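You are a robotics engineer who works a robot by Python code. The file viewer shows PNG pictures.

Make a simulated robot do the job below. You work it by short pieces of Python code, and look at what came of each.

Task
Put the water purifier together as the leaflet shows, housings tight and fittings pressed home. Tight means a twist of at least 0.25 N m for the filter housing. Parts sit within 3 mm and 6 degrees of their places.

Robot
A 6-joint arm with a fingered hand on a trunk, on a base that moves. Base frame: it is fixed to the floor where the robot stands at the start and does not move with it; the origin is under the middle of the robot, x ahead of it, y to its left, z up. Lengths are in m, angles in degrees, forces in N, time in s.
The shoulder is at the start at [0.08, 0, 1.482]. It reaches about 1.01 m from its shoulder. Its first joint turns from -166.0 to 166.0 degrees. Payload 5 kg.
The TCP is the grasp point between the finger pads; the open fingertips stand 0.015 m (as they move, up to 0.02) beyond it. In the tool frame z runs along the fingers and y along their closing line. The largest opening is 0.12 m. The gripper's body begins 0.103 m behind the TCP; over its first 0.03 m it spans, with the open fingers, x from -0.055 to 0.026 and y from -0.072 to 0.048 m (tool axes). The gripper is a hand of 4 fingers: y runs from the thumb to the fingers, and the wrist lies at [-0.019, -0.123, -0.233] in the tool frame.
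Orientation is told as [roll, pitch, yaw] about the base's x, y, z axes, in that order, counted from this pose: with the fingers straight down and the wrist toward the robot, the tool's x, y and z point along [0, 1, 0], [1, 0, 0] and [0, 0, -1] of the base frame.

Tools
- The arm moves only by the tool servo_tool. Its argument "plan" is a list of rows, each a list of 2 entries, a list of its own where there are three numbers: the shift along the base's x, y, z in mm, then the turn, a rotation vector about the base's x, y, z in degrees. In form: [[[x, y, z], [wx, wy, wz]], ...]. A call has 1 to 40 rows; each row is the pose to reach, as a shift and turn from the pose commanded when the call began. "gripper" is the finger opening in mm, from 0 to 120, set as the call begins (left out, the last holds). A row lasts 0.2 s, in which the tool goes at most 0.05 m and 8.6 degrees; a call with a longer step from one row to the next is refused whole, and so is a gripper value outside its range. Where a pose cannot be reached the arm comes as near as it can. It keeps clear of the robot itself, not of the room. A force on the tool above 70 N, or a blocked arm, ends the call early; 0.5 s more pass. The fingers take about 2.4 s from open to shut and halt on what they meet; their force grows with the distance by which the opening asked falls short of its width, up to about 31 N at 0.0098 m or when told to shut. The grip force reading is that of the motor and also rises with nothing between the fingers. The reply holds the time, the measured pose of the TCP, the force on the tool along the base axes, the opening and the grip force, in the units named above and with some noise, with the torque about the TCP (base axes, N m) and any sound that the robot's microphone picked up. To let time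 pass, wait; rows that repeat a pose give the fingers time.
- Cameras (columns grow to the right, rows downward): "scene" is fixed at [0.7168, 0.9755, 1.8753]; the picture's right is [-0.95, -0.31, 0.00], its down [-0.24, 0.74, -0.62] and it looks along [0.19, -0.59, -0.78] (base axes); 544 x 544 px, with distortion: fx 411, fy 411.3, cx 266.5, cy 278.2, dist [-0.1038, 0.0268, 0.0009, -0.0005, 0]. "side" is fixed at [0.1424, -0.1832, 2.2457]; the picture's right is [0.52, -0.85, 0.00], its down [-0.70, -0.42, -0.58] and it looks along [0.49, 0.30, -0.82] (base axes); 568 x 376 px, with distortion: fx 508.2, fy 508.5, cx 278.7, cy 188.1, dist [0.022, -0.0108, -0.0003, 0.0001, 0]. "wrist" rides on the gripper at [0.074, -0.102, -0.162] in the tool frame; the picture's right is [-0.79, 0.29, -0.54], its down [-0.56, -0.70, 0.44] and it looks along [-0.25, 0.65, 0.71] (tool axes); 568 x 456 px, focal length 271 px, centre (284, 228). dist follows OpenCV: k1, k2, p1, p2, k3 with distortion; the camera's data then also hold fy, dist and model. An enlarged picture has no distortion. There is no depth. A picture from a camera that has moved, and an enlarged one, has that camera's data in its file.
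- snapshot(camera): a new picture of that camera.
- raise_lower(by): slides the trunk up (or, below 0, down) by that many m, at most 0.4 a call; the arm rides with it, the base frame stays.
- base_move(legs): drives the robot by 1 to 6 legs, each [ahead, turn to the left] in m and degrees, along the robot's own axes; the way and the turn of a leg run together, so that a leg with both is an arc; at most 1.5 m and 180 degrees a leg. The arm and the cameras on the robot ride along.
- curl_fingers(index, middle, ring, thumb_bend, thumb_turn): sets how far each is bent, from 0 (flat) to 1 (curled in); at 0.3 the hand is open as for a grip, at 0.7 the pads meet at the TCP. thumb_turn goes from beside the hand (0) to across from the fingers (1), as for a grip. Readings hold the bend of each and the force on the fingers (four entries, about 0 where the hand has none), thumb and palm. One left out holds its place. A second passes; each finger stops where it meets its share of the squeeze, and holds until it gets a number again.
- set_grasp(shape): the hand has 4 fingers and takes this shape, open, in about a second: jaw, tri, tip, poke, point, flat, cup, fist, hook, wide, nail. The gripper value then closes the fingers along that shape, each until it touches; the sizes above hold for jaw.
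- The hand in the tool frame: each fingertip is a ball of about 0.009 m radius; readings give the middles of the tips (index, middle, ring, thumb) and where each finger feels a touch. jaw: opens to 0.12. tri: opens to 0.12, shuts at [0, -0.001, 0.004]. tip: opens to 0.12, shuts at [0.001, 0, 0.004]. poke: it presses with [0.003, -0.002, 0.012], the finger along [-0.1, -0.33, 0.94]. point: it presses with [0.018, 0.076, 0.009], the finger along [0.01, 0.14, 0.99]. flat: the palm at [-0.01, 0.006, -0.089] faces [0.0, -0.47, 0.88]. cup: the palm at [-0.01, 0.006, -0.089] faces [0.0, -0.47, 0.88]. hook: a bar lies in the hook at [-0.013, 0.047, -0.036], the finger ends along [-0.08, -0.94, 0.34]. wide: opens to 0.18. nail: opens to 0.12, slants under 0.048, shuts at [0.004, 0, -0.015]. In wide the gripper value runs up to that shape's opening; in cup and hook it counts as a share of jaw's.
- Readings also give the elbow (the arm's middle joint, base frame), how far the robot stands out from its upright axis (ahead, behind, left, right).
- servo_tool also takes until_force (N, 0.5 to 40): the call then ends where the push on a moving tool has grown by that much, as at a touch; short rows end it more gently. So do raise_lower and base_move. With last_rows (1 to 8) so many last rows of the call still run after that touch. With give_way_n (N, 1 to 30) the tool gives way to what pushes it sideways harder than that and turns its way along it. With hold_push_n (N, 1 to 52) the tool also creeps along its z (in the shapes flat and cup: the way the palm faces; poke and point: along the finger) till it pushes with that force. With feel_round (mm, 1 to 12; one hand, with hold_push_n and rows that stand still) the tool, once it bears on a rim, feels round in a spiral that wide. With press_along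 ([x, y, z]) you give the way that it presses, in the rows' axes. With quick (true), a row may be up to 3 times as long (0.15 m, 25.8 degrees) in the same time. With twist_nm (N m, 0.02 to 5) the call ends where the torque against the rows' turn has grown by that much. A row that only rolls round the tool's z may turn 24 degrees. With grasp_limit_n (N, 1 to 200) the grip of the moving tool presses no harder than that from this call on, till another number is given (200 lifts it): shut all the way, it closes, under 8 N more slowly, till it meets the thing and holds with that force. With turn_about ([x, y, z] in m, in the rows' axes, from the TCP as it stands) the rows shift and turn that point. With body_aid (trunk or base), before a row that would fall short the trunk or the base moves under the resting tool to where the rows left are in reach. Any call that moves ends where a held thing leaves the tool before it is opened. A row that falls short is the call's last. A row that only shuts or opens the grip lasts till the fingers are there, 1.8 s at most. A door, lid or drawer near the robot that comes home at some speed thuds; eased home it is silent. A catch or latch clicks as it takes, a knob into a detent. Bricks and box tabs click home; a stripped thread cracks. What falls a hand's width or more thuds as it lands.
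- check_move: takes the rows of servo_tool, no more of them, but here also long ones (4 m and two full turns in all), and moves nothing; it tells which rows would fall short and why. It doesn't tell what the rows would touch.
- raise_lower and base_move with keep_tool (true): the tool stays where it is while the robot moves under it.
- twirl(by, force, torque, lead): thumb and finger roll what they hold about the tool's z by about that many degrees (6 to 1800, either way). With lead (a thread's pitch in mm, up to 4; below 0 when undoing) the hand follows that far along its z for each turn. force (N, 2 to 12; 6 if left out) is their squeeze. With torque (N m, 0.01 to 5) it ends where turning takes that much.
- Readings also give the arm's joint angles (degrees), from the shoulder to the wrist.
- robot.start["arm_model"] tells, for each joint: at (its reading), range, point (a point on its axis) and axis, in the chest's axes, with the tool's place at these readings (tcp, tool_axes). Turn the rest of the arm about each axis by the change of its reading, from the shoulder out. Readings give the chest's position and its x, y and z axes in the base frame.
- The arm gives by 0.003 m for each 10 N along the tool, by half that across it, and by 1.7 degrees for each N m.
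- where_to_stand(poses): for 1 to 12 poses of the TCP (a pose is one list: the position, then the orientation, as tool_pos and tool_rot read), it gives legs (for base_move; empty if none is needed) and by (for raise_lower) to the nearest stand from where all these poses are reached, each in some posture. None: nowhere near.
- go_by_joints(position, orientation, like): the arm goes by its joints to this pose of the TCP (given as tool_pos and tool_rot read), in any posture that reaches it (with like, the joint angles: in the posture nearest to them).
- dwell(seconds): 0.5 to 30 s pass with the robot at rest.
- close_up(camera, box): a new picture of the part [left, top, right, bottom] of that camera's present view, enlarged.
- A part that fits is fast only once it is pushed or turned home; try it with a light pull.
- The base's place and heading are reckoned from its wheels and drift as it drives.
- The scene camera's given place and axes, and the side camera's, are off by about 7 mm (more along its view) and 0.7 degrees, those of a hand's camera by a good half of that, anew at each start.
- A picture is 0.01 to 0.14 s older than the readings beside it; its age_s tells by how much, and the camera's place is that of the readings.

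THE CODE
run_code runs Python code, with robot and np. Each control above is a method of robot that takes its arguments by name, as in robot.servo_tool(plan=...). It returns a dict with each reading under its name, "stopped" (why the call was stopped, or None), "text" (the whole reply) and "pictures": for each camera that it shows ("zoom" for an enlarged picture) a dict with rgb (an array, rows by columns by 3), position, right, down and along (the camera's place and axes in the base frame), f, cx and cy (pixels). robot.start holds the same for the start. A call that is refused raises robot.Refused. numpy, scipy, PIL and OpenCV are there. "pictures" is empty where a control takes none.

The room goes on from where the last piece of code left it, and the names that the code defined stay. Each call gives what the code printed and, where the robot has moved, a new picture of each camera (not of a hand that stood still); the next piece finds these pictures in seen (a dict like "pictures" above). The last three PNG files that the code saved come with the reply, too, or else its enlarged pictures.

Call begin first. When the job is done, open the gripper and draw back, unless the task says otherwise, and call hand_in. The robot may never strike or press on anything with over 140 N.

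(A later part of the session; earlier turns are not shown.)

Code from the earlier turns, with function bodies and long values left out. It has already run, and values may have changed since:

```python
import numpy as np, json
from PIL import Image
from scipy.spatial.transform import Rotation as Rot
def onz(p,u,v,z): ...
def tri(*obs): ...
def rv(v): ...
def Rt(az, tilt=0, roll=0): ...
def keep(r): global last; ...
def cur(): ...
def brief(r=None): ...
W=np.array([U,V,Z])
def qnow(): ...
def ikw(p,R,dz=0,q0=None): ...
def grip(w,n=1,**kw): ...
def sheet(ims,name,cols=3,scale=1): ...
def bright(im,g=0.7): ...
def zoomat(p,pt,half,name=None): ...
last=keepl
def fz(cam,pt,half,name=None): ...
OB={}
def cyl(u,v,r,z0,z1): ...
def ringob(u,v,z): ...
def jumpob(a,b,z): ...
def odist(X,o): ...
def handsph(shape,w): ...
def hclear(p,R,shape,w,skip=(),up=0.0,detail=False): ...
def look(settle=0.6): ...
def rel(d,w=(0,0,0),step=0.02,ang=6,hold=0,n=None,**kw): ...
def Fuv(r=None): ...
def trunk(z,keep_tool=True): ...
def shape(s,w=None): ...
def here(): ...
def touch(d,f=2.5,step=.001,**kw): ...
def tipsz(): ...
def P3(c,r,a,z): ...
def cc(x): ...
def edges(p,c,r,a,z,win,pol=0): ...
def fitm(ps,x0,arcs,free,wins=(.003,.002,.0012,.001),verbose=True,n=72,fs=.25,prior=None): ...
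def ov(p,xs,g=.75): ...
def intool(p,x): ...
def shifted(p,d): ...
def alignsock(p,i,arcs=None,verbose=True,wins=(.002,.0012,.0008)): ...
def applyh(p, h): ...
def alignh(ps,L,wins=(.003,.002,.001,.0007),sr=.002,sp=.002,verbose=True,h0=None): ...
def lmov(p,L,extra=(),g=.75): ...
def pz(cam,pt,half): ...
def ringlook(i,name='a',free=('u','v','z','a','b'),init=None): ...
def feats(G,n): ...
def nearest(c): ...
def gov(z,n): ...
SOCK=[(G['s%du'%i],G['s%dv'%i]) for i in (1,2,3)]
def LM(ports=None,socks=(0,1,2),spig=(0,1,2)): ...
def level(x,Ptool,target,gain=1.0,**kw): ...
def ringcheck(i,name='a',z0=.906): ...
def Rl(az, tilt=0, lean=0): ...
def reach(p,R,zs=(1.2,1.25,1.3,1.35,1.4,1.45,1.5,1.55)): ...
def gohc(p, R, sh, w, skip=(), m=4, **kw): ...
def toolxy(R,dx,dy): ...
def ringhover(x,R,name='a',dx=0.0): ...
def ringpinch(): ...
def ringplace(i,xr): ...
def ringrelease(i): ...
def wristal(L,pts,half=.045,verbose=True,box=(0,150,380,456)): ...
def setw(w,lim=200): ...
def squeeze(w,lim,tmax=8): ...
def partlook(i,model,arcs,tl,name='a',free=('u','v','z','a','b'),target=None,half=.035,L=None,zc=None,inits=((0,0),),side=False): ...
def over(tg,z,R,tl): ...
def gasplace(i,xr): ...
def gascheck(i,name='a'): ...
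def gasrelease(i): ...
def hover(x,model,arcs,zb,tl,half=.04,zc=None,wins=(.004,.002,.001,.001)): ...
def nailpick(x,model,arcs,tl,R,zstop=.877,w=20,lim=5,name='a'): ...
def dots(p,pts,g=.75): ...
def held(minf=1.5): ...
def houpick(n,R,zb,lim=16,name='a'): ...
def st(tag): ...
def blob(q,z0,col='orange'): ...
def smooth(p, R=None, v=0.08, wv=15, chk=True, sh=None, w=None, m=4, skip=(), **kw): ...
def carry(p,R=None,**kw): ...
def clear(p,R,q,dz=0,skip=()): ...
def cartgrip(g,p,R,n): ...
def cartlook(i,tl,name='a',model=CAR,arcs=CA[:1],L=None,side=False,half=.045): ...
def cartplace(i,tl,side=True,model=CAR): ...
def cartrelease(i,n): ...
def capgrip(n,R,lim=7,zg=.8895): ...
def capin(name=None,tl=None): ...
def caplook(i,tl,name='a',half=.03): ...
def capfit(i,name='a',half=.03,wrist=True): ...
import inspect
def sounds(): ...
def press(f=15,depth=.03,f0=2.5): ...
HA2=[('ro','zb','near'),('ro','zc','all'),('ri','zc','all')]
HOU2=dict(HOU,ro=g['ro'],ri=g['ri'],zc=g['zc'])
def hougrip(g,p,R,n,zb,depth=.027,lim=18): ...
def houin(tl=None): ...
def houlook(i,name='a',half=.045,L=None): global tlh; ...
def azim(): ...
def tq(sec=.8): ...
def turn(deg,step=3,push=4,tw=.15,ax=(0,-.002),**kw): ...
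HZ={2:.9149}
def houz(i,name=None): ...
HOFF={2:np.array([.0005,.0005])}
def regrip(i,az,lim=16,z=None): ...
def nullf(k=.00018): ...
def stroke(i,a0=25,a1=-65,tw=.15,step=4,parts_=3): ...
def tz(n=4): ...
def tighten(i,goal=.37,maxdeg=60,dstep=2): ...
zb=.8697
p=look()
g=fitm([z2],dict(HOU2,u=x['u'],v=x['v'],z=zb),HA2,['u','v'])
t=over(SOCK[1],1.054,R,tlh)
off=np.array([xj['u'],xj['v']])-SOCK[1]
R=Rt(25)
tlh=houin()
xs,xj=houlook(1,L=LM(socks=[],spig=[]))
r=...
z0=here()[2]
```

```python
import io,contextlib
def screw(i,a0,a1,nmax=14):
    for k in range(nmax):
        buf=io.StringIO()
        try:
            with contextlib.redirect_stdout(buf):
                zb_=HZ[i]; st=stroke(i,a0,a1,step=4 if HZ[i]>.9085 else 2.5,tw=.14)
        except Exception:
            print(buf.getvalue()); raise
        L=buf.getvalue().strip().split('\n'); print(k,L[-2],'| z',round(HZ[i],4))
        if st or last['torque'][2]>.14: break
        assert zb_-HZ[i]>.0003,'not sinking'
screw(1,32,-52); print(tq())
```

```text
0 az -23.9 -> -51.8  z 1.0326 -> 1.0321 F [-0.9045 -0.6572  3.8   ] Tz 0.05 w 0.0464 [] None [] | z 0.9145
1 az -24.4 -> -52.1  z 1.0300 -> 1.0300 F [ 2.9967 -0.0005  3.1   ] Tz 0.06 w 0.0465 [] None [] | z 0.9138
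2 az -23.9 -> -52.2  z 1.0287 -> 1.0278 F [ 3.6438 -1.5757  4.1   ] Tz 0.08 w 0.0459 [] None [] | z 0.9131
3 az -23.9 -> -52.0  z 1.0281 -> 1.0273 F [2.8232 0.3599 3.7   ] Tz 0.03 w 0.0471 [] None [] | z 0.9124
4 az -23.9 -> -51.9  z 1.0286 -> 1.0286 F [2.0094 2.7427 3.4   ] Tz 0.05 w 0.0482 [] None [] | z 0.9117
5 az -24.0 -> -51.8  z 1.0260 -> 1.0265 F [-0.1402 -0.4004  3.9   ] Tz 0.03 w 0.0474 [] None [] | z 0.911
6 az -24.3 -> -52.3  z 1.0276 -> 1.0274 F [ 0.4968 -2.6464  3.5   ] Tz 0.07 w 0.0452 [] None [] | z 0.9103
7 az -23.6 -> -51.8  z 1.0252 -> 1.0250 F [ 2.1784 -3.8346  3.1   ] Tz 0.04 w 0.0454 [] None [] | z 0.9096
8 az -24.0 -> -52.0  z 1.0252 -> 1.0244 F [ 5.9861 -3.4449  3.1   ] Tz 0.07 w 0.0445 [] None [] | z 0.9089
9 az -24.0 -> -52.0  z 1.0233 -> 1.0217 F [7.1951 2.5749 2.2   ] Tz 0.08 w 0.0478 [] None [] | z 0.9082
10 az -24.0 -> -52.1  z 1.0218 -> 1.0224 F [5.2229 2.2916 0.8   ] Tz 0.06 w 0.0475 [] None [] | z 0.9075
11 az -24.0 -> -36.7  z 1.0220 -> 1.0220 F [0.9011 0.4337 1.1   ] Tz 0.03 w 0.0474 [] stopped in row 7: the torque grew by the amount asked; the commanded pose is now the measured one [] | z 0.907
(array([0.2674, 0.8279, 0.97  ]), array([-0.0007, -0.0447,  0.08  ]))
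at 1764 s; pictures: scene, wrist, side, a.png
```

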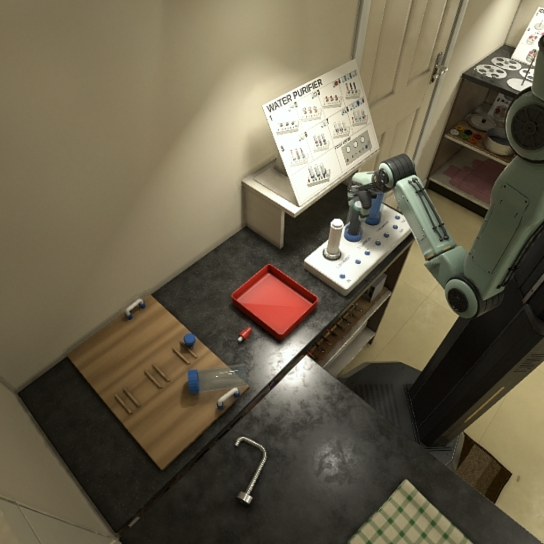

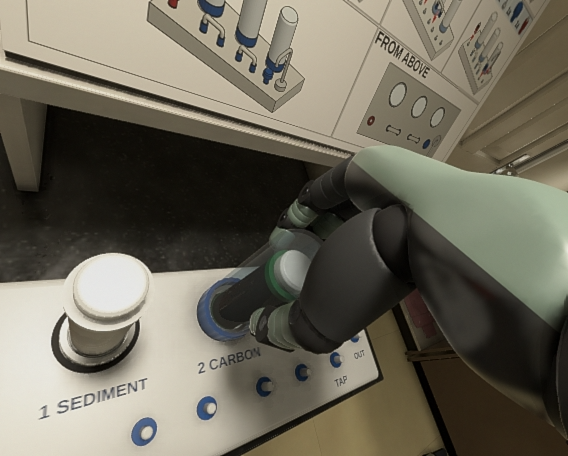

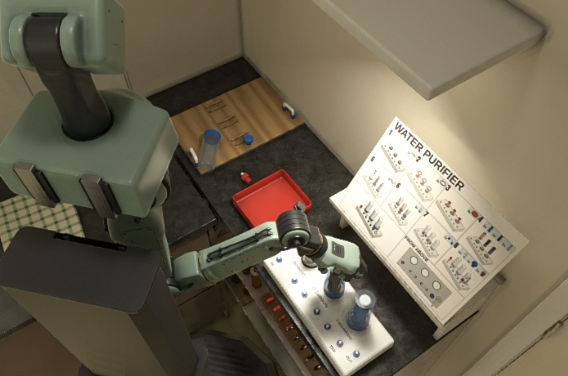

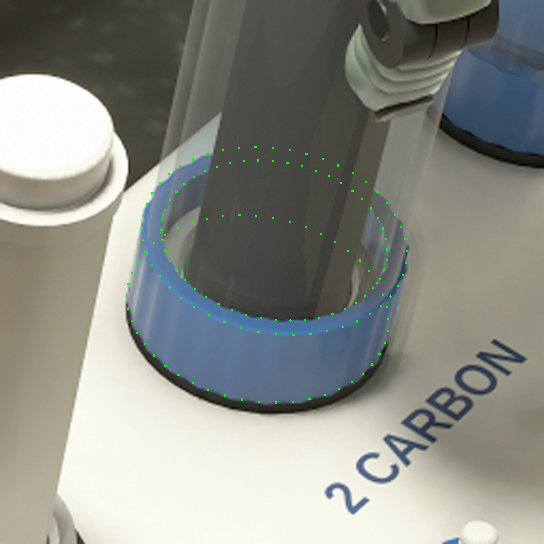

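```python
regrip(1,15,lim=20,z=HZ[1]+.1175)
tighten(1,maxdeg=50)
```

```text
grip 0.0454 [10.1, 9.0, 0.0, 0.0, 19.6, 0.1] F [0.5 0.6 0.1]
[(np.float64(-1.9), 0.11, 0.155), (np.float64(-3.6), 0.2, 0.175), (np.float64(-5.6), 0.21, 0.24), (np.float64(-7.6), 0.29, 0.29), (np.float64(-9.5), 0.32, 0.315), (np.float64(-11.4), 0.35, 0.355), (np.float64(-13.4), 0.38, 0.375)]
twist held 0.412 F [ 1.  -0.1 -0.1] (np.float64(0.9069), 0.15)
at 1788 s; pictures: scene, wrist, side, a.png
```

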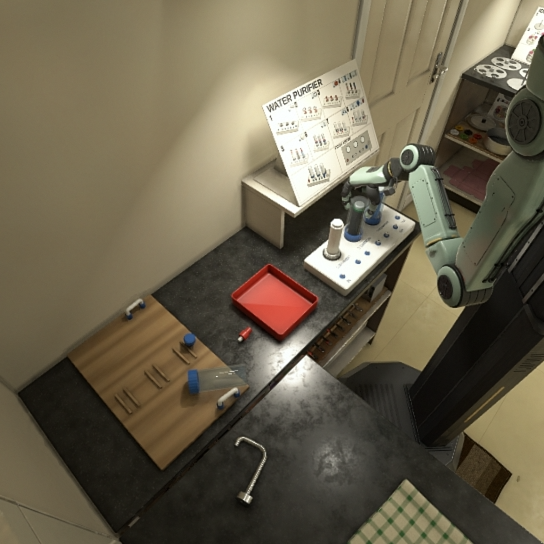

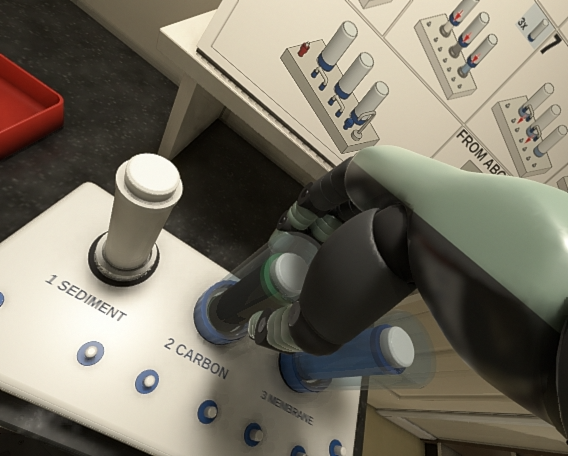

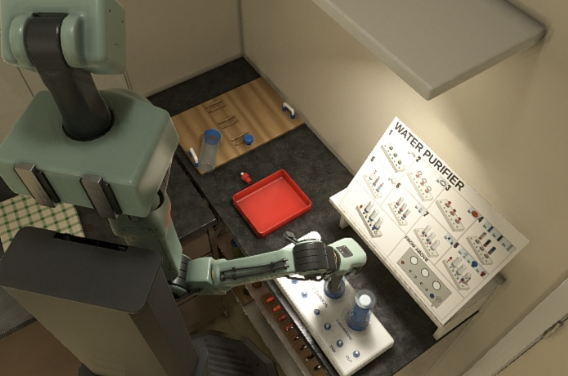

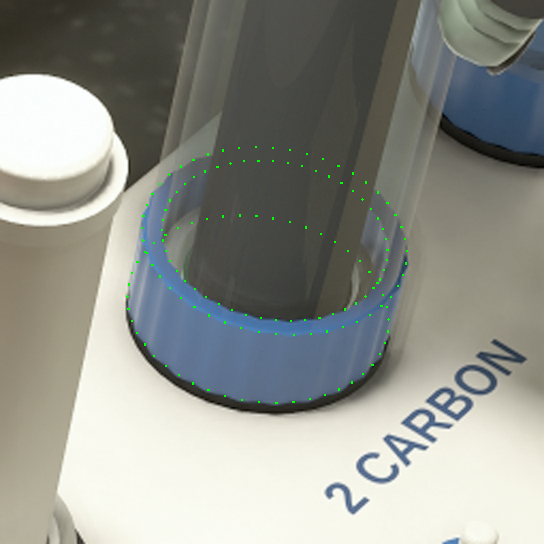

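```python
grip(56,3,grasp_limit_n=200); setw(70); print('zero twist',tz(3)); rel([0,0,.06],step=.012)
OB['green']=[cyl(*SOCK[1],.0295,.903,1.05)]
smooth((.66,.40,1.10),Rt(0),sh='tri',w=70); smooth((.68,.62,1.10),Rt(10),v=.15,sh='tri',w=70)
smooth((.68,.86,1.05),Rt(25),v=.15,sh='tri',w=70)
pA=look(); cA=(.60,.95,.895); zA=zoomat(pA,cA,.11); sA=fz('scene',cA,.11); dA=fz('side',cA,.11)
sheet([bright(zA['rgb']),bright(sA['rgb']),bright(dA['rgb'])],'a',3,.9)
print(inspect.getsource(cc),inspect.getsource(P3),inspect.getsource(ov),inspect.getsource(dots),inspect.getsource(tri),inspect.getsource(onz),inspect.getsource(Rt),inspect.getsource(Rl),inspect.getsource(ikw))
```

```text
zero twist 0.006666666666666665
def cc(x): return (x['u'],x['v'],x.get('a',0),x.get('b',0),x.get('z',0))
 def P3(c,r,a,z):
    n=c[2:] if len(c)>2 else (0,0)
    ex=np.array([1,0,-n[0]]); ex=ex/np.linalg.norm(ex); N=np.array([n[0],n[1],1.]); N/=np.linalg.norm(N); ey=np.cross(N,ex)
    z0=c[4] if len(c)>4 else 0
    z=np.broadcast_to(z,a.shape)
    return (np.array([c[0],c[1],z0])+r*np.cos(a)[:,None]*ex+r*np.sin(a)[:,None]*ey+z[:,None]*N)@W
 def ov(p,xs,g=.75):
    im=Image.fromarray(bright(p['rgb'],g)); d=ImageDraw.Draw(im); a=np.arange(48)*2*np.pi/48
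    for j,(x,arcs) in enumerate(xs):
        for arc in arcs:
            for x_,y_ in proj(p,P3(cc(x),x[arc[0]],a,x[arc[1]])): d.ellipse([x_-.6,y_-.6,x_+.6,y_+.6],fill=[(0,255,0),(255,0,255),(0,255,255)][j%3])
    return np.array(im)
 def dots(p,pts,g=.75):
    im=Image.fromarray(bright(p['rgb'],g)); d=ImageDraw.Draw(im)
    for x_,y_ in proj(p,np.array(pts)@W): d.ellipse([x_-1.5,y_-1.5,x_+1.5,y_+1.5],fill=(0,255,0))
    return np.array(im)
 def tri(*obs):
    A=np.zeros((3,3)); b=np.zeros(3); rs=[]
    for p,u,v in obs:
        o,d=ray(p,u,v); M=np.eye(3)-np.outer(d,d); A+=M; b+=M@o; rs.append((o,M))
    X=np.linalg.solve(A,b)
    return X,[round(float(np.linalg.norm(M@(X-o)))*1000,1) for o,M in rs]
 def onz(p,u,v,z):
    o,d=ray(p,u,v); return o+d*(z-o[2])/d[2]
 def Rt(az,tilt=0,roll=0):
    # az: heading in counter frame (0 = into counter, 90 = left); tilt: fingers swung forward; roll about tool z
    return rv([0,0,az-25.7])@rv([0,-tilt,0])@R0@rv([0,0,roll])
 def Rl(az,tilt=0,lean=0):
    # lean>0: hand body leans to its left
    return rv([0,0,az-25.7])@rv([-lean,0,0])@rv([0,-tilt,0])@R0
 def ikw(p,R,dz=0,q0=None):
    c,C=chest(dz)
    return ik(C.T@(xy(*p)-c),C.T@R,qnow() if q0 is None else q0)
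at 1801 s; pictures: scene, wrist, side, a.png
```

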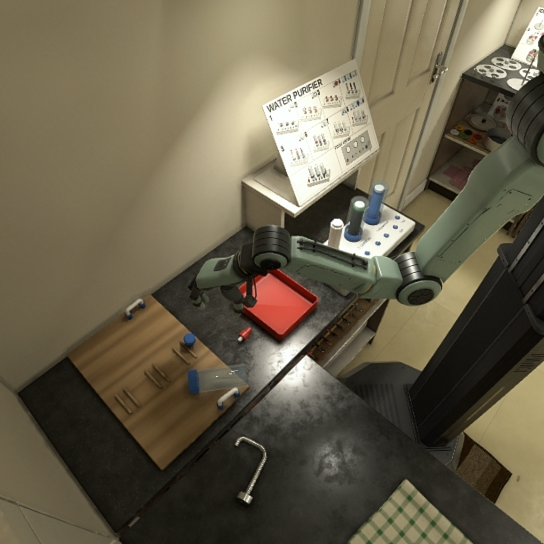

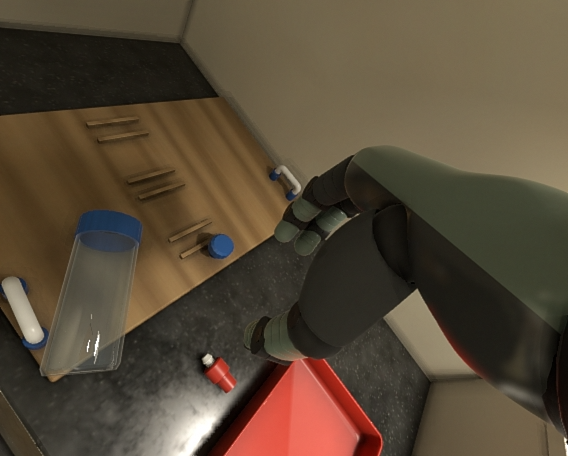

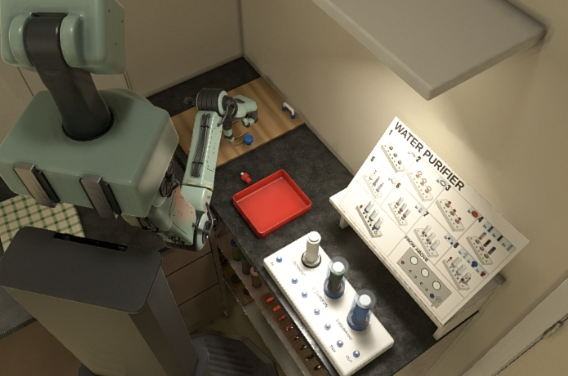

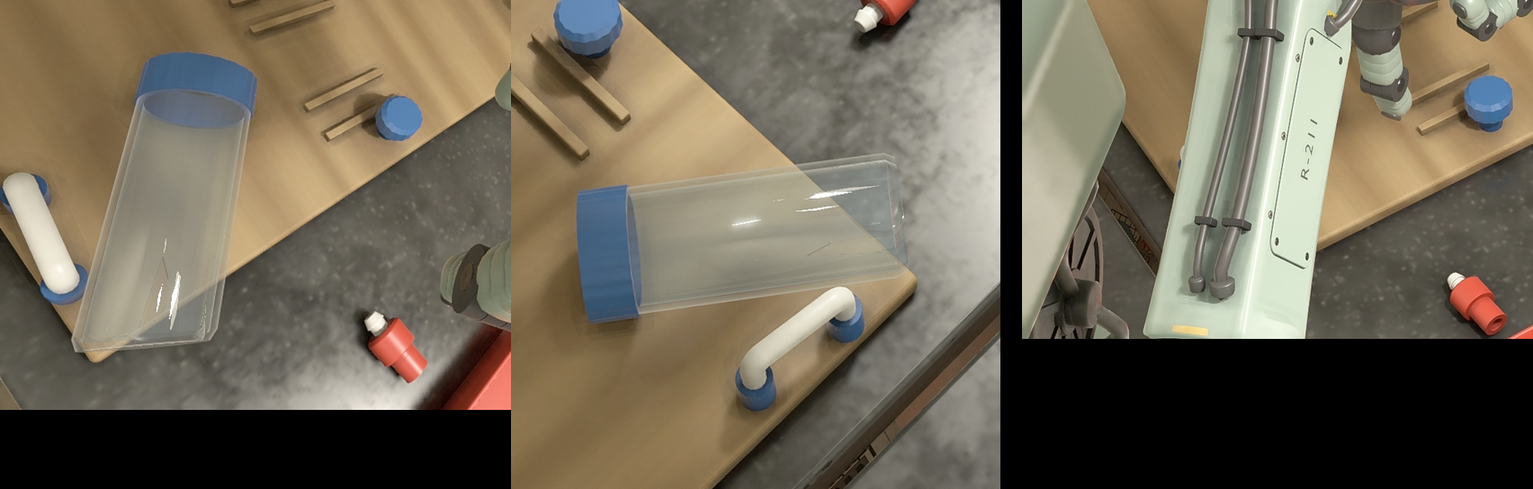

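```python
def frame(c,n):
    n=np.array(n,float); n/=np.linalg.norm(n); ex=np.cross([0,0,1.],n); ex/=np.linalg.norm(ex); ey=np.cross(n,ex)
    return np.array(c,float),np.c_[ex,ey,n]   # columns: local axes in uv frame
def tolocal(p,F):
    c,M=F; q={k:v for k,v in p.items()}; T=W.T@M.T@W
    q['position']=W.T@(M.T@(W@np.array(p['position'])-c))
    for k in ('right','down','along'): q[k]=T@np.array(p[k])
    return q
def fitl(ps,c,n,model,arcs,free=('u','v','z','a','b'),wins=(.004,.003,.002,.001)):
    F=frame(c,n); qs=[tolocal(p,F) for p in ps]
    g=fitm(qs,dict(model,u=0,v=0,z=0,a=0,b=0),arcs,list(free),wins=wins,verbose=False)
    c2=F[0]+F[1]@np.array([g['u'],g['v'],g['z']]); n2=F[1]@np.array([g['a'],g['b'],1.]); n2/=np.linalg.norm(n2)
    return c2,n2,g,qs
cH=np.array([.655,1.005,.899]); nH=np.array([-.618,-.786,0])
zc_=zoomat(pA,cH+nH*.01,.05); sc_=fz('scene',cH+nH*.01,.05)
for it in range(2): cH,nH,g,qs=fitl([zc_,sc_],cH,nH,HOU2,HA2,wins=(.005,.003,.002,.001))
print(cH,nH,np.degrees(np.arctan2(-nH[1],-nH[0])),g['err'],cH+nH*.1425)
F=frame(cH,nH); g0=dict(HOU2,u=0,v=0,z=0)
ims=[ov(tolocal(q,F),[(g0,HA2+[('rt','zt')])]) for q in (zc_,sc_,zA,sA)]
JF=dict(ro=.0083,zb=0,zt=.017,a=0,b=0); JA=[('ro','zb','near'),('ro','zt','all')]
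for n,(u_,v_) in (('jA1',(.560,.94)),('jA2',(.556,.988))):
    c=(u_,v_,.878); ps=[zoomat(pA,c,.025),fz('scene',c,.025)]
    for q in ps:
        g=fitm([q],dict(JF,u=u_,v=v_,z=.8697),JA,['u','v'],wins=(.005,.003,.002,.001),verbose=False); print(n,round(g['u'],4),round(g['v'],4),g['err']); ims.append(ov(q,[(g,JA)]))
sheet(ims,'a',4,.65)
```

```text
[0.6507 1.0104 0.8981] [-0.5901 -0.806  -0.047 ] 53.79177639314686 0.25001230030244875 [0.5666 0.8956 0.8914]
jA1 0.5557 0.9403 0.4535581865432147
jA1 0.5546 0.9421 0.2480878060558691
jA2 0.5549 0.9934 0.318735213209526
jA2 0.5558 0.992 0.1699318295196586
at 1801 s; pictures: a.png
```

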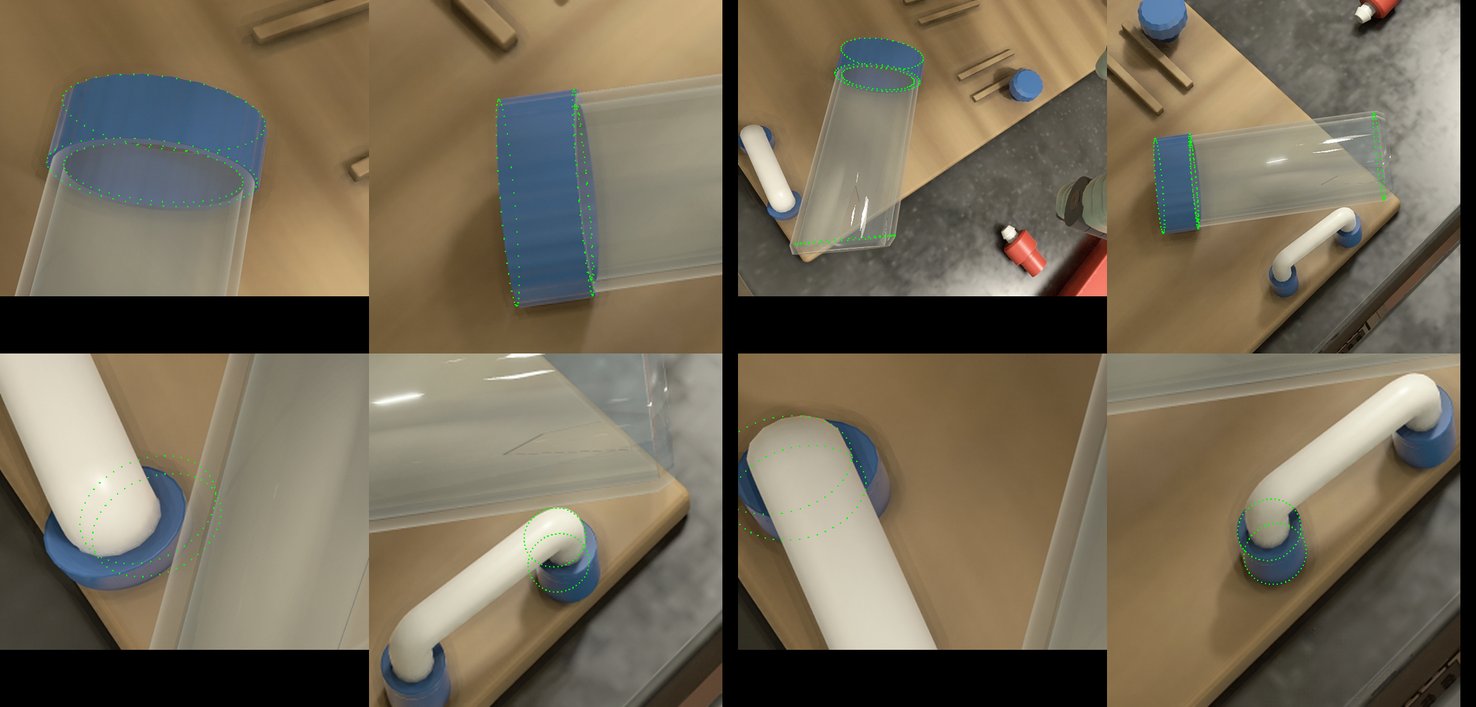

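```python
print(OB['jA'],OB['inl'],OB['tap'])
for n,(u_,v_) in (('jA1',(.551,.9425)),('jA2',(.5555,.9925))):
    c=(u_,v_,.878); ps=[zoomat(pA,c,.025),fz('scene',c,.025)]
    for q in ps:
        g=fitm([q],dict(JF,u=u_,v=v_,z=.8697),JA,['u','v'],wins=(.002,.0015,.001),verbose=False); print(n,round(g['u'],4),round(g['v'],4),g['err'])
def seg(a,b,r): return ('s',np.array(a,float),np.array(b,float),r)
j1_,j2_=(.551,.9425),(.5555,.9925)
OB['jA']=[cyl(*j1_,.0085,.869,.887),cyl(*j2_,.0085,.869,.887),seg((*j1_,.887),(*j1_,.903),.005),seg((*j2_,.887),(*j2_,.903),.005),seg((*j1_,.906),(*j2_,.906),.005)]
dH=np.array([np.cos(np.radians(53.8)),np.sin(np.radians(53.8)),0]); cH=np.array([.6507,1.0104,.8985])
OB['hA']=[seg(cH-dH*.02,cH-dH*.12,.029)]
def axisclear(P,R,sh,w):
    H=handsph(sh,w); X=P+H[:,:3]@(W@R).T; s=(cH-X)@dH; rad=np.linalg.norm((X-cH)+s[:,None]*dH,axis=1); m=(H[:,2]<-.018)
    d=np.hypot(np.maximum(rad-.0285,0),np.maximum(np.maximum(-s,s-.1425),0))-H[:,3]; return round(d[m].min()*1000,1)
for az,ths in ((143.8,(0,20,30,40,50)),(-36.2,(0,-10))):
  for th in ths:
    for s in (.035,.05,.065):
        R=Rl(az,0,th); P=cH-dH*s-(W@R)@np.array([0,-.002,.0045])
        print(az,th,s,reach(P,R),hclear(P,R,'tri',68,skip=('hA','rails'),detail=True),axisclear(P,R,'tri',48))
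```

```text
[('c', 0.5648, 0.9373, 0.0085, 0.869, 0.887), ('c', 0.5571, 0.9871, 0.0085, 0.869, 0.887), ('s', array([0.5648, 0.9373, 0.869 ]), array([0.5648, 0.9373, 0.905 ]), 0.005), ('s', array([0.5571, 0.9871, 0.869 ]), array([0.5571, 0.9871, 0.905 ]), 0.005), ('s', array([0.5648, 0.9373, 0.905 ]), array([0.5571, 0.9871, 0.905 ]), 0.005)] [('s', array([0.66 , 0.79 , 0.868]), array([0.655, 0.835, 0.868]), 0.012)] [('c', 0.7484, 0.9288, 0.0165, 0.869, 0.9)]
jA1 0.5516 0.9411 0.1786086784906059
jA1 0.5504 0.9422 0.19631281849275675
jA2 0.5548 0.9934 0.3308431871683955
jA2 0.5558 0.992 0.1924915485437097
143.8 0 0.035 [1.35, 1.4, 1.45, 1.5] [('jA', 16.4), ('board', 20.0), ('top', 32.0)] 9.7
143.8 0 0.05 [1.35, 1.4, 1.45, 1.5] [('jA', 5.7), ('board', 20.0), ('top', 32.0)] 9.7
143.8 0 0.065 [1.35, 1.4, 1.45, 1.5, 1.55] [('jA', -1.8), ('board', 20.0), ('top', 32.0)] 9.7
143.8 20 0.035 [1.25, 1.3, 1.35, 1.4, 1.45, 1.5, 1.55] [('jA', 11.3), ('board', 16.3), ('top', 28.3)] 9.0
143.8 20 0.05 [1.25, 1.3, 1.35, 1.4, 1.45, 1.5, 1.55] [('jA', 1.7), ('board', 16.3), ('top', 28.3)] 9.0
143.8 20 0.065 [1.3, 1.35, 1.4, 1.45, 1.5, 1.55] [('jA', -5.2), ('board', 16.3), ('top', 28.3)] 9.0
143.8 30 0.035 [1.2, 1.25, 1.3, 1.35, 1.4, 1.45, 1.5, 1.55] [('jA', 7.2), ('board', 14.6), ('top', 26.6)] 8.2
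143.8 30 0.05 [1.2, 1.25, 1.3, 1.35, 1.4, 1.45, 1.5, 1.55] [('jA', -0.1), ('board', 14.6), ('top', 26.6)] 8.2
143.8 30 0.065 [1.2, 1.25, 1.3, 1.35, 1.4, 1.45, 1.5, 1.55] [('jA', -7.5), ('board', 14.6), ('top', 26.6)] 8.2
143.8 40 0.035 [1.2, 1.25, 1.3, 1.35, 1.4, 1.45, 1.5, 1.55] [('jA', 3.5), ('board', 13.0), ('top', 25.0)] 7.2
143.8 40 0.05 [1.2, 1.25, 1.3, 1.35, 1.4, 1.45, 1.5, 1.55] [('jA', -3.3), ('board', 13.0), ('top', 25.0)] 7.2
143.8 40 0.065 [1.2, 1.25, 1.3, 1.35, 1.4, 1.45, 1.5, 1.55] [('jA', -8.9), ('board', 13.0), ('top', 25.0)] 7.2
143.8 50 0.035 [1.2, 1.25, 1.3, 1.35, 1.4, 1.45, 1.5, 1.55] [('jA', -1.3), ('board', 11.8), ('top', 23.8)] 6.0
143.8 50 0.05 [1.2, 1.25, 1.3, 1.35, 1.4, 1.45, 1.5, 1.55] [('jA', -6.5), ('board', 11.8), ('top', 23.8)] 6.0
143.8 50 0.065 [1.2, 1.25, 1.3, 1.35, 1.4, 1.45, 1.5, 1.55] [('jA', -12.3), ('board', 11.8), ('top', 23.8)] 6.0
-36.2 0 0.035 [1.4, 1.45, 1.5, 1.55] [('board', 20.0), ('jA', 24.8), ('top', 32.0)] 9.7
-36.2 0 0.05 [1.4, 1.45, 1.5, 1.55] [('jA', 12.7), ('board', 20.0), ('top', 32.0)] 9.7
-36.2 0 0.065 [1.4, 1.45, 1.5, 1.55] [('jA', 4.4), ('board', 20.0), ('top', 32.0)] 9.7
-36.2 -10 0.035 [1.35, 1.4, 1.45, 1.5, 1.55] [('board', 17.9), ('jA', 22.1), ('top', 29.9)] 3.3
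-36.2 -10 0.05 [1.35, 1.4, 1.45, 1.5, 1.55] [('jA', 10.6), ('board', 17.9), ('top', 29.9)] 3.3
-36.2 -10 0.065 [1.35, 1.4, 1.45, 1.5, 1.55] [('jA', 2.9), ('board', 17.9), ('top', 29.9)] 3.3
at 1801 s; pictures: 2489_zoom.png, 2490_zoom.png, 2491_zoom.png
```

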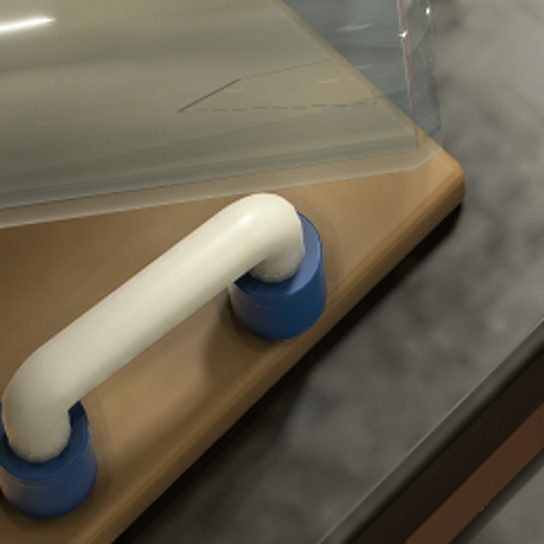

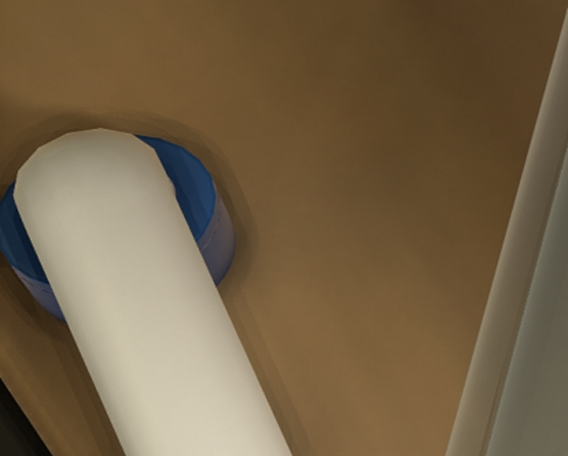

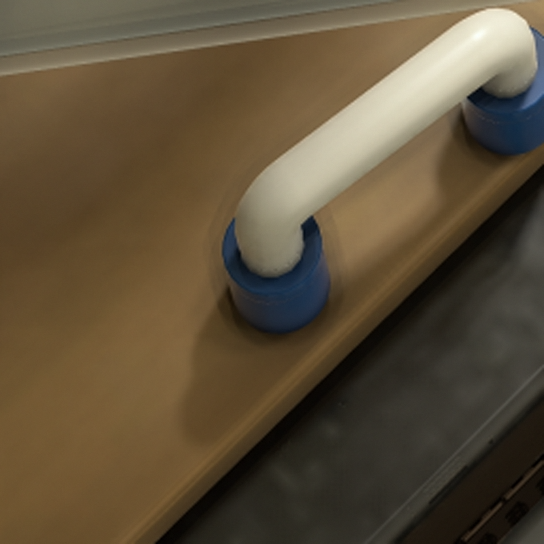

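```python
def pathq(poses,zc,q0=None,verbose=False):
    # IK along slerped poses; returns worst error, joint ranges
    dz=zc-last['chest position'][2]; qs=[]; emax=0
    q=np.array([10,45,0,60,10,-70,-10.]) if q0 is None else q0
    q,e=ikw(poses[0][0],poses[0][1],dz,q); emax=e; wc=(9,'')
    for (p0,Ra),(p1,Rb) in zip(poses[:-1],poses[1:]):
        w=Rot.from_matrix(Rb@Ra.T).as_rotvec(); n=int(max(1,np.linalg.norm(np.array(p1)-p0)/.03,np.degrees(np.linalg.norm(w))/8))
        for k in range(1,n+1):
            pk=np.array(p0)+(np.array(p1)-p0)*k/n; Rk=Rot.from_rotvec(w*k/n).as_matrix()@Ra
            q2,e=ikw(pk,Rk,dz,q); emax=max(emax,e); q=q2; qs.append(q); wc=min(wc,clear(pk,Rk,q,dz))
    qs=np.array(qs); return round(emax,1),qs.min(0).round(0),qs.max(0).round(0),np.abs(np.diff(qs,axis=0)).max().round(0),wc
print([(j['range']) for j in robot.start['arm_model']['joints']] if 'joints' in robot.start['arm_model'] else robot.start['arm_model'])
for th,s in ((30,.035),(45,.055)):
  R1=Rl(143.8,0,th); P=cH-dH*s; Pu=np.array([.68,1.05,1.03])
  for azf in (60,30,0,-30,-50):
    for zc in (1.25,1.35,1.45):
        Pf=np.array([.65,1.09,.8697+s])
        print(th,azf,zc,*pathq([(P,R1),(Pu,R1),(Pu,Rl(100,0,0)),(Pu,Rl(azf,0,th-90)),(Pf,Rl(azf,0,th-90))],zc))
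```

```text
{'at': [35.2, 45.0, 0.0, 85.06, 20.5, -97.91, -26.45], 'range': [[-164.0, 164.0], [-66.0, 124.0], [0.0, 0.0], [2.0, 147.0], [-164.0, 164.0], [-115.0, 115.0], [-172.0, 172.0]], 'point': [[0.0798, 0.0002, 0.1051], [0.0798, 0.0002, 0.0001], [0.1504, -0.0496, -0.0863], [0.3375, -0.1816, -0.2604], [0.4258, -0.2439, -0.22], [0.5704, -0.3459, -0.0712], [0.6125, -0.3459, -0.1271]], 'axis': [[0.0001, -0.0001, -1.0], [-0.5765, -0.8171, 0.0], [0.0, 0.0, 0.0], [-0.5765, -0.8171, 0.0], [0.6253, -0.4411, 0.6437], [-0.3558, -0.8953, -0.268], [0.6019, -0.0001, -0.7986]], 'slides': [False, False, False, False, False, False, False], 'tcp': [0.6933, -0.3265, -0.3042], 'tool_axes': [[0.0, 1.0, -0.0001], [1.0, 0.0, 0.0001], [0.0001, -0.0001, -1.0]]}
30 60 1.25 0.0 [  -1.   36.    0.   60.   30. -106.  -89.] [ 10.  57.   0.  96.  62. -76.  13.] 8.0 (0.017, 'board')
30 60 1.35 0.0 [ -1.  29.   0.  40.  29. -98. -99.] [ 10.  50.   0.  89.  67. -68.   2.] 9.0 (0.017, 'board')
30 60 1.45 17.3 [  -1.   25.    0.   12.   29.  -88. -109.] [ 10.  52.   0.  77.  77. -56. -13.] 14.0 (0.017, 'board')
30 30 1.25 0.0 [  -1.   25.    0.   75.   30. -106.  -89.] [  6.  57.   0. 101.  43. -58.  43.] 8.0 (0.01, 'tray')
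30 30 1.35 0.0 [ -1.  22.   0.  73.  29. -98. -99.] [  6.  49.   0.  94.  44. -46.  34.] 9.0 (0.017, 'board')
30 30 1.45 0.0 [  -1.   21.    0.   58.   29.  -88. -109.] [  6.  44.   0.  83.  61. -35.  22.] 9.0 (0.017, 'board')
30 0 1.25 0.0 [ -14.   18.    0.   75.  -11. -106.  -89.] [  2.  57.   0. 113.  43. -53.  82.] 10.0 (0.003, 'top2')
30 0 1.35 0.0 [-14.  15.   0.  73. -15. -98. -99.] [  2.  49.   0. 106.  42. -38.  87.] 12.0 (0.004, 'arm-hA')
30 0 1.45 0.0 [ -14.   13.    0.   67.  -25.  -88. -109.] [  2.  44.   0.  95.  42. -22.  99.] 15.0 (0.004, 'arm-hA')
30 -30 1.25 0.0 [ -27.   24.    0.   75.  -51. -106.  -89.] [  2.  57.   0. 113.  43. -71. 121.] 10.0 (-0.007, 'top2')
30 -30 1.35 0.0 [-27.  18.   0.  73. -57. -98. -99.] [  2.  49.   0. 106.  42. -58. 135.] 12.0 (0.017, 'board')
30 -30 1.45 0.0 [ -27.   14.    0.   59.  -67.  -88. -109.] [  2.  44.   0.  96.  42. -43. 153.] 15.0 (0.017, 'board')
30 -50 1.25 0.0 [ -32.   27.    0.   74.  -64. -106.  -89.] [  2.  57.   0. 113.  43. -72. 140.] 10.0 (0.004, 'top2')
30 -50 1.35 0.0 [-32.  19.   0.  59. -66. -98. -99.] [  2.  49.   0. 106.  42. -58. 154.] 12.0 (0.017, 'board')
30 -50 1.45 5.0 [ -32.   14.    0.   35.  -69.  -88. -109.] [  2.  44.   0.  96.  42. -43. 172.] 15.0 (0.017, 'board')
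45 60 1.25 0.0 [  -1.   25.    0.   71.   30. -106.  -98.] [  7.  57.   0. 108.  49. -82.  12.] 9.0 (0.021, 'top')
45 60 1.35 0.0 [  -1.   19.    0.   60.   29.  -97. -108.] [  7.  49.   0. 100.  49. -72.   3.] 9.0 (0.05, 'board')
45 60 1.45 0.0 [  -1.   15.    0.   37.   29.  -87. -120.] [  7.  44.   0.  87.  56. -60.  -8.] 11.0 (0.05, 'board')
45 30 1.25 0.0 [  -4.   25.    0.   75.   21. -106.  -98.] [  3.  57.   0. 108.  45. -72.  40.] 9.0 (0.021, 'top')
45 30 1.35 0.0 [  -4.   19.    0.   73.   23.  -97. -108.] [  3.  49.   0. 100.  45. -59.  35.] 9.0 (0.05, 'board')
45 30 1.45 0.0 [  -4.   15.    0.   67.   27.  -87. -120.] [  3.  44.   0.  87.  48. -44.  28.] 10.0 (0.05, 'board')
45 0 1.25 0.0 [ -16.   25.    0.   75.  -15. -106.  -98.] [  3.  57.   0. 110.  45. -73.  74.] 9.0 (0.013, 'top2')
45 0 1.35 0.0 [ -16.   19.    0.   73.  -17.  -97. -108.] [  3.  49.   0. 105.  45. -59.  78.] 10.0 (0.05, 'board')
45 0 1.45 0.0 [ -16.   15.    0.   67.  -21.  -87. -120.] [  3.  44.   0.  96.  48. -44.  85.] 12.0 (0.05, 'board')
45 -30 1.25 0.0 [ -27.   25.    0.   75.  -45. -106.  -98.] [  3.  57.   0. 109.  45. -86. 105.] 9.0 (0.008, 'top2')
45 -30 1.35 0.0 [ -27.   19.    0.   73.  -46.  -97. -108.] [  3.  49.   0. 105.  45. -73. 115.] 10.0 (0.05, 'board')
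45 -30 1.45 0.0 [ -27.   15.    0.   65.  -51.  -87. -120.] [  3.  44.   0.  96.  48. -58. 128.] 12.0 (0.05, 'board')
45 -50 1.25 0.0 [ -30.   25.    0.   74.  -57. -106.  -98.] [  3.  57.   0. 109.  45. -85. 124.] 9.0 (0.018, 'top2')
45 -50 1.35 0.0 [ -30.   19.    0.   62.  -55.  -98. -108.] [  3.  49.   0. 104.  45. -72. 136.] 10.0 (0.05, 'board')
45 -50 1.45 0.0 [ -30.   15.    0.   42.  -56.  -89. -120.] [  3.  44.   0.  96.  48. -58. 152.] 13.0 (0.05, 'board')
at 1801 s; pictures: none, as the robot has not moved
```

```python
R=Rl(-36.2,0,0); s_=.043
P=cH-dH*s_-(W@R)@np.array([0,-.002,.0045])
print(P,hclear(P,R,'tri',66,skip=('hA','rails'),up=.08,detail=True))
trunk(1.47); setw(66)
smooth((.66,.92,1.02),Rl(-10),sh='tri',w=66)
smooth(P+[0,0,.06],R,sh='tri',w=66)
p=look(); zc_=zoomat(p,cH-dH*.01,.05); sc_=fz('scene',cH-dH*.01,.05); zA=zoomat(p,cH-dH*.06,.1)
HB=[('ro','zb','all'),('ri','zb','all'),('ro','zc','near')]
c2,n2,g,qs=fitl([zc_],cH,-dH,HOU2,HB,free=('u','z','a'))
print(c2,n2,np.degrees(np.arctan2(-n2[1],-n2[0])),g['err'])
F=frame(c2,n2); g0=dict(HOU2,u=0,v=0,z=0)
sheet([ov(tolocal(q,F),[(g0,HB+[('rt','zt')])]) for q in (zc_,sc_,zA)],'a',3,.85); brief()
```

```text
[0.6269 0.9745 0.903 ] [('jA', 18.5), ('board', 20.0), ('top', 32.0)]
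[0.6513 1.0077 0.8985] [-0.5971 -0.8022  0.    ] 53.336558159339305 0.33098909174152635
t 1810.3 uvz [0.6262 0.9753 0.9632] rot [-0.1, 0.0, -61.7] F [0.3, 0.1, -0.2] T [-0.04, 0.01, 0.0] w 0.0657 g 0.1 ff [0.1, 0.0, 0.0, 0.0, 0.1, 0.1] stop None
at 1810 s; pictures: scene, wrist, side, a.png
```

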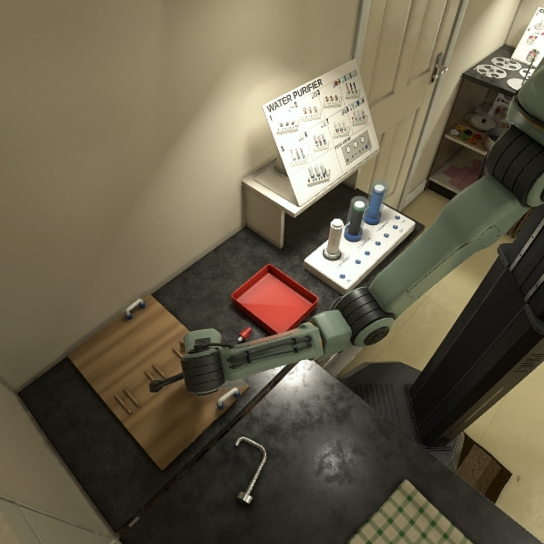

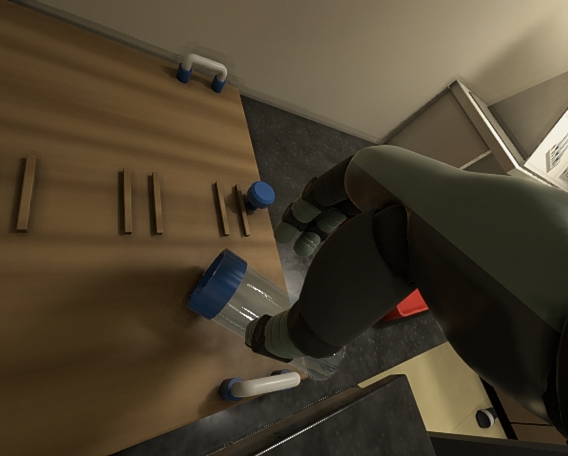

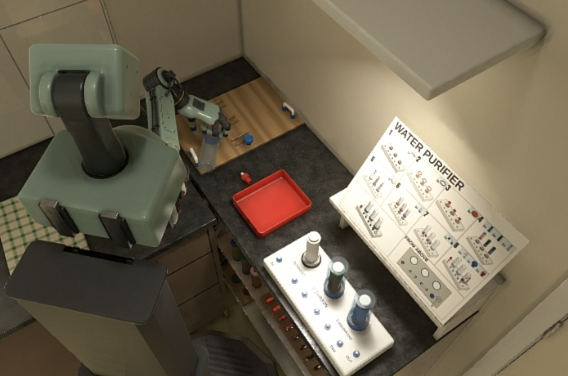

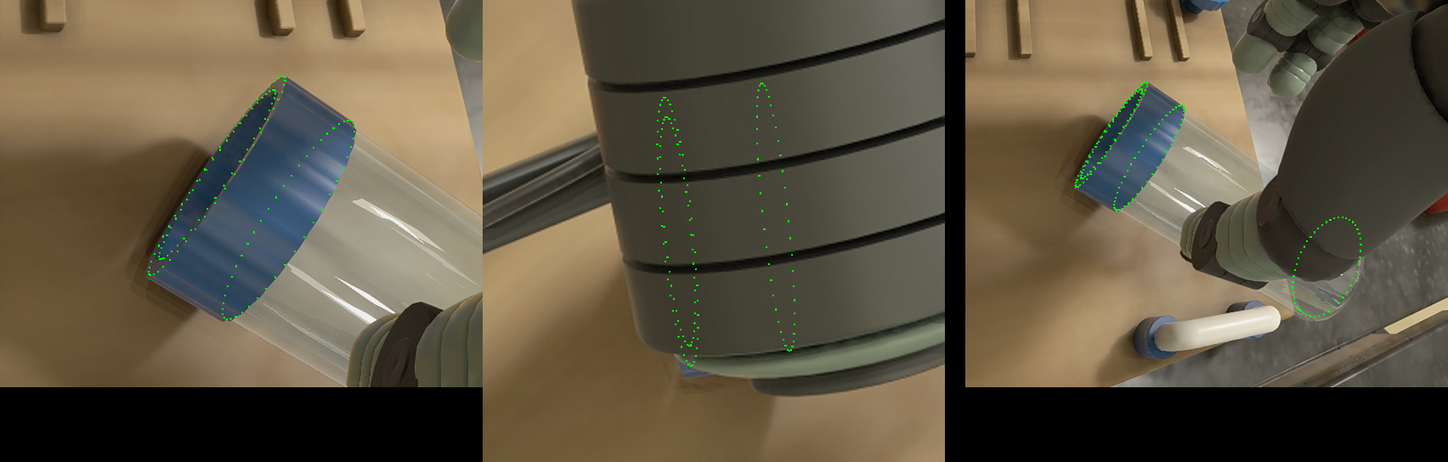

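```python
cH=c2; dH=-n2; 
Pt=cH-dH*s_-(W@R)@np.array([0,-.0025,.0045]); Pt[2]=.9015
d=Pt-p['P']; print(d*1000)
rel([d[0],d[1],0],n=1); r=rel([0,0,d[2]],step=.006,until_force=2.5); brief(); assert not r['stopped']
squeeze(0,4); squeeze(0,10); squeeze(0,16); print(last['touch'])
def houpose(c,n,name='a',arcs=HB):
    p=look(); zc_=zoomat(p,c+n*.01,.05)
    c2,n2,g,qs=fitl([zc_],c,n,HOU2,arcs,wins=(.003,.002,.001,.001)); Rw=W@p['R']
    tc,tn=Rw.T@(c2-p['P']),Rw.T@n2; print('collar in tool',(tc*1000).round(1),'axis',tn.round(3),'err',round(g['err'],2))
    if name: Image.fromarray(ov(tolocal(zc_,frame(c2,n2)),[(dict(HOU2,u=0,v=0,z=0),arcs)])).save(name+'.png')
    return tc,tn
tc,tn=houpose(cH,-dH,None)
rel([.002,-.0015,.005],step=.002); keep(robot.dwell(seconds=1.5)); held(); brief()
Rw=W@cur()[1]; tc,tn=houpose(here()+Rw@tc,Rw@tn)
```

```text
[  1.2273  -2.6408 -63.1834]
t 1813.7 uvz [0.628  0.9733 0.8998] rot [-0.2, 0.0, -61.7] F [0.2, -0.5, -0.6] T [-0.01, 0.0, -0.02] w 0.0657 g 0.0 ff [0.0, 0.0, 0.0, 0.0, 0.0, 0.0] stop None
t 1815.8 uvz [0.628  0.9732 0.8999] rot [-0.1, 0.0, -61.7] F [-0.3, -0.4, -0.6] T [0.01, -0.02, 0.01] w 0.0513 g 4.2 ff [2.6, 1.9, 0.1, 0.0, 4.3, 0.0] stop None
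[[11.5, 30.9, 4.4], [-0.9, -41.9, 2.9]]
t 1816.9 uvz [0.628  0.9732 0.8999] rot [-0.2, 0.0, -61.7] F [0.5, 0.1, 0.8] T [-0.03, -0.04, 0.02] w 0.0496 g 10.0 ff [5.6, 4.7, 0.0, 0.1, 10.0, 0.0] stop None
[[11.5, 30.9, 4.4], [0.3, -41.5, 4.9]]
t 1818.0 uvz [0.628  0.9733 0.8999] rot [-0.1, -0.1, -61.6] F [0.6, 0.3, 0.7] T [0.01, -0.02, 0.02] w 0.0489 g 15.7 ff [7.9, 7.6, 0.1, 0.0, 15.4, 0.1] stop None
[[11.5, 30.9, 4.4], [0.3, -41.5, 4.9]]
[[0.0108, 0.0239, 0.0047], [-0.0108, 0.0236, 0.0052], None, [-0.0001, -0.0342, 0.0037]]
collar in tool [43.6 -3.8  1.4] axis [-1.    -0.022  0.013] err 0.15
t 1821.0 uvz [0.6296 0.9702 0.9063] rot [-0.1, 0.0, -61.6] F [0.6, -0.3, -1.3] T [-0.02, 0.03, 0.01] w 0.0485 g 16.2 ff [8.7, 7.9, 0.0, 0.0, 16.6, 0.0] stop None
collar in tool [43.4 -3.6  0.4] axis [-0.999 -0.017  0.04 ] err 0.13
at 1822 s; pictures: scene, wrist, side, a.png
```

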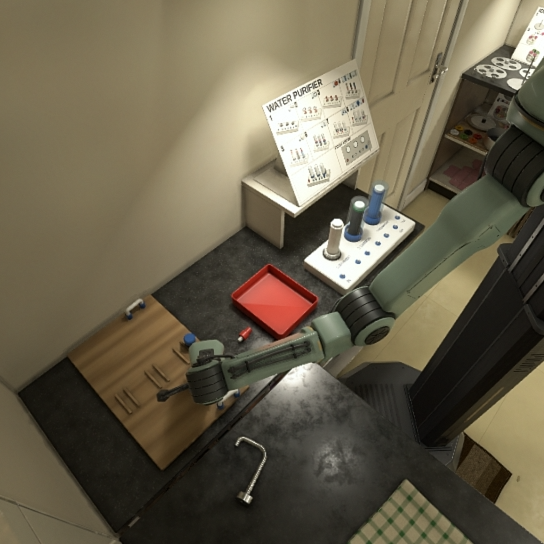

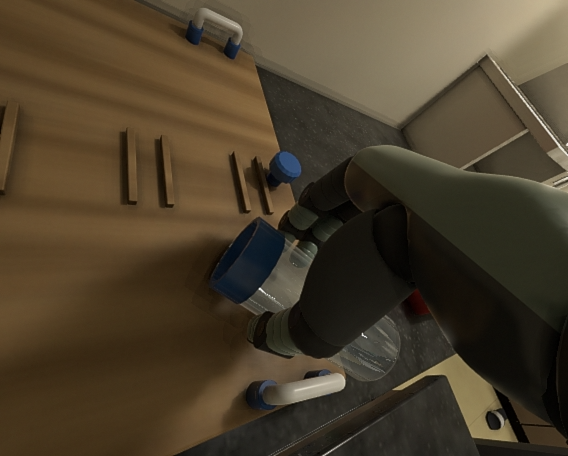

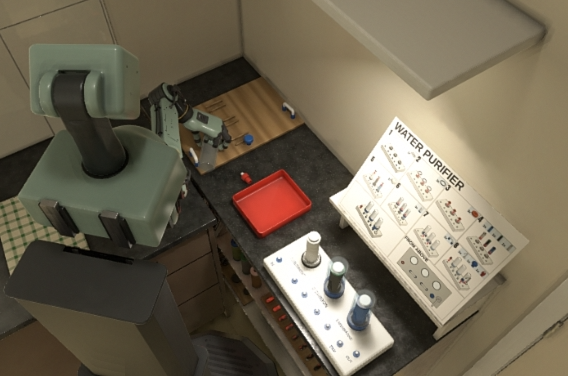

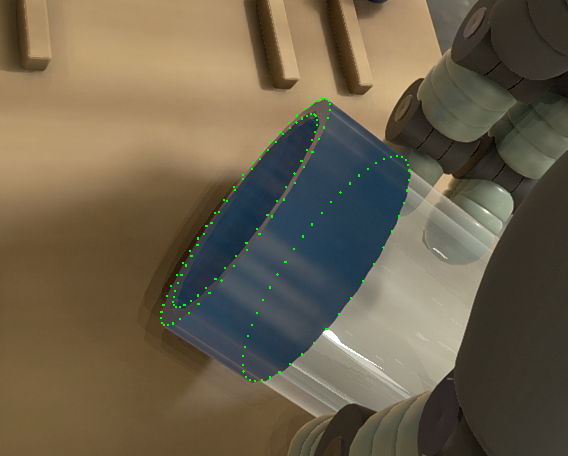

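```python
del OB['hA']
def hA_now(name='a'):
    global tc,tn
    Rw=W@cur()[1]; tc,tn=houpose(here()+Rw@tc,Rw@tn,name); Rw=W@cur()[1]; return here()+Rw@tc,Rw@tn
def hseg_clear(P,R):
    Rw=W@R; c=np.array(P)+Rw@tc; n=Rw@tn; X=c+np.linspace(.015,.128,12)[:,None]*n
    return sorted((round(min(float(np.min(odist(X,o)))-.032 for o in os_)*1000,1),k) for k,os_ in OB.items())[:2]
P1=here()+[.016,-.012,.014]; print(hseg_clear(P1,R)); carry(P1,v=.03); hA_now()
R2=Rl(-30,0,0); Pf=np.array([.672,1.112,.92])-(W@R2)@tc; P2=np.array([.668,1.0,.92])
print(hseg_clear(P2,R),hseg_clear((P2+Pf)/2,R2),hseg_clear(Pf,R2),reach(Pf-[0,0,.02],R2))
carry(P2,v=.04,sh='tri',w=49); carry(Pf,R2,v=.04,sh='tri',w=49); c_,n_=hA_now(); print(c_,n_)
```

```text
[(25.5, 'jA'), (31.5, 'rails')]
collar in tool [43.3 -3.6  0.4] axis [-0.999 -0.017  0.039] err 0.13
[(19.7, 'rails'), (26.4, 'jA')] [(22.8, 'rails'), (23.7, 'jA')] [(15.4, 'jA'), (34.8, 'rails')] [1.25, 1.3, 1.35, 1.4]
Traceback (most recent call last):
  File "code159", line 11, in <module>
    carry(P2,v=.04,sh='tri',w=49); carry(Pf,R2,v=.04,sh='tri',w=49); c_,n_=hA_now(); print(c_,n_)
                                   ~~~~~^^^^^^^^^^^^^^^^^^^^^^^^^^^
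  File "code88", line 25, in carry
    w0=last['width']; r=smooth(p,R,**kw); held()
                        ~~~~~~^^^^^^^^^^
  File "code88", line 8, in smooth
    if e>1.5 or wc[0]<(-.02 if sh else .008): raise RuntimeError('path: ik err %.1f clear %s q %s'%(e,wc,q.round(0)))
                                              ^^^^^^^^^^^^^^^^^^^^^^^^^^^^^^^^^^^^^^^^^^^^^^^^^^^^^^^^^^^^^^^^^^^^^^^
RuntimeError: path: ik err 10.4 clear (0.051, 'board') q [-23.  60.   0.  12. -37. -77. 108.]
at 1826 s; pictures: scene, wrist, side, a.png
```

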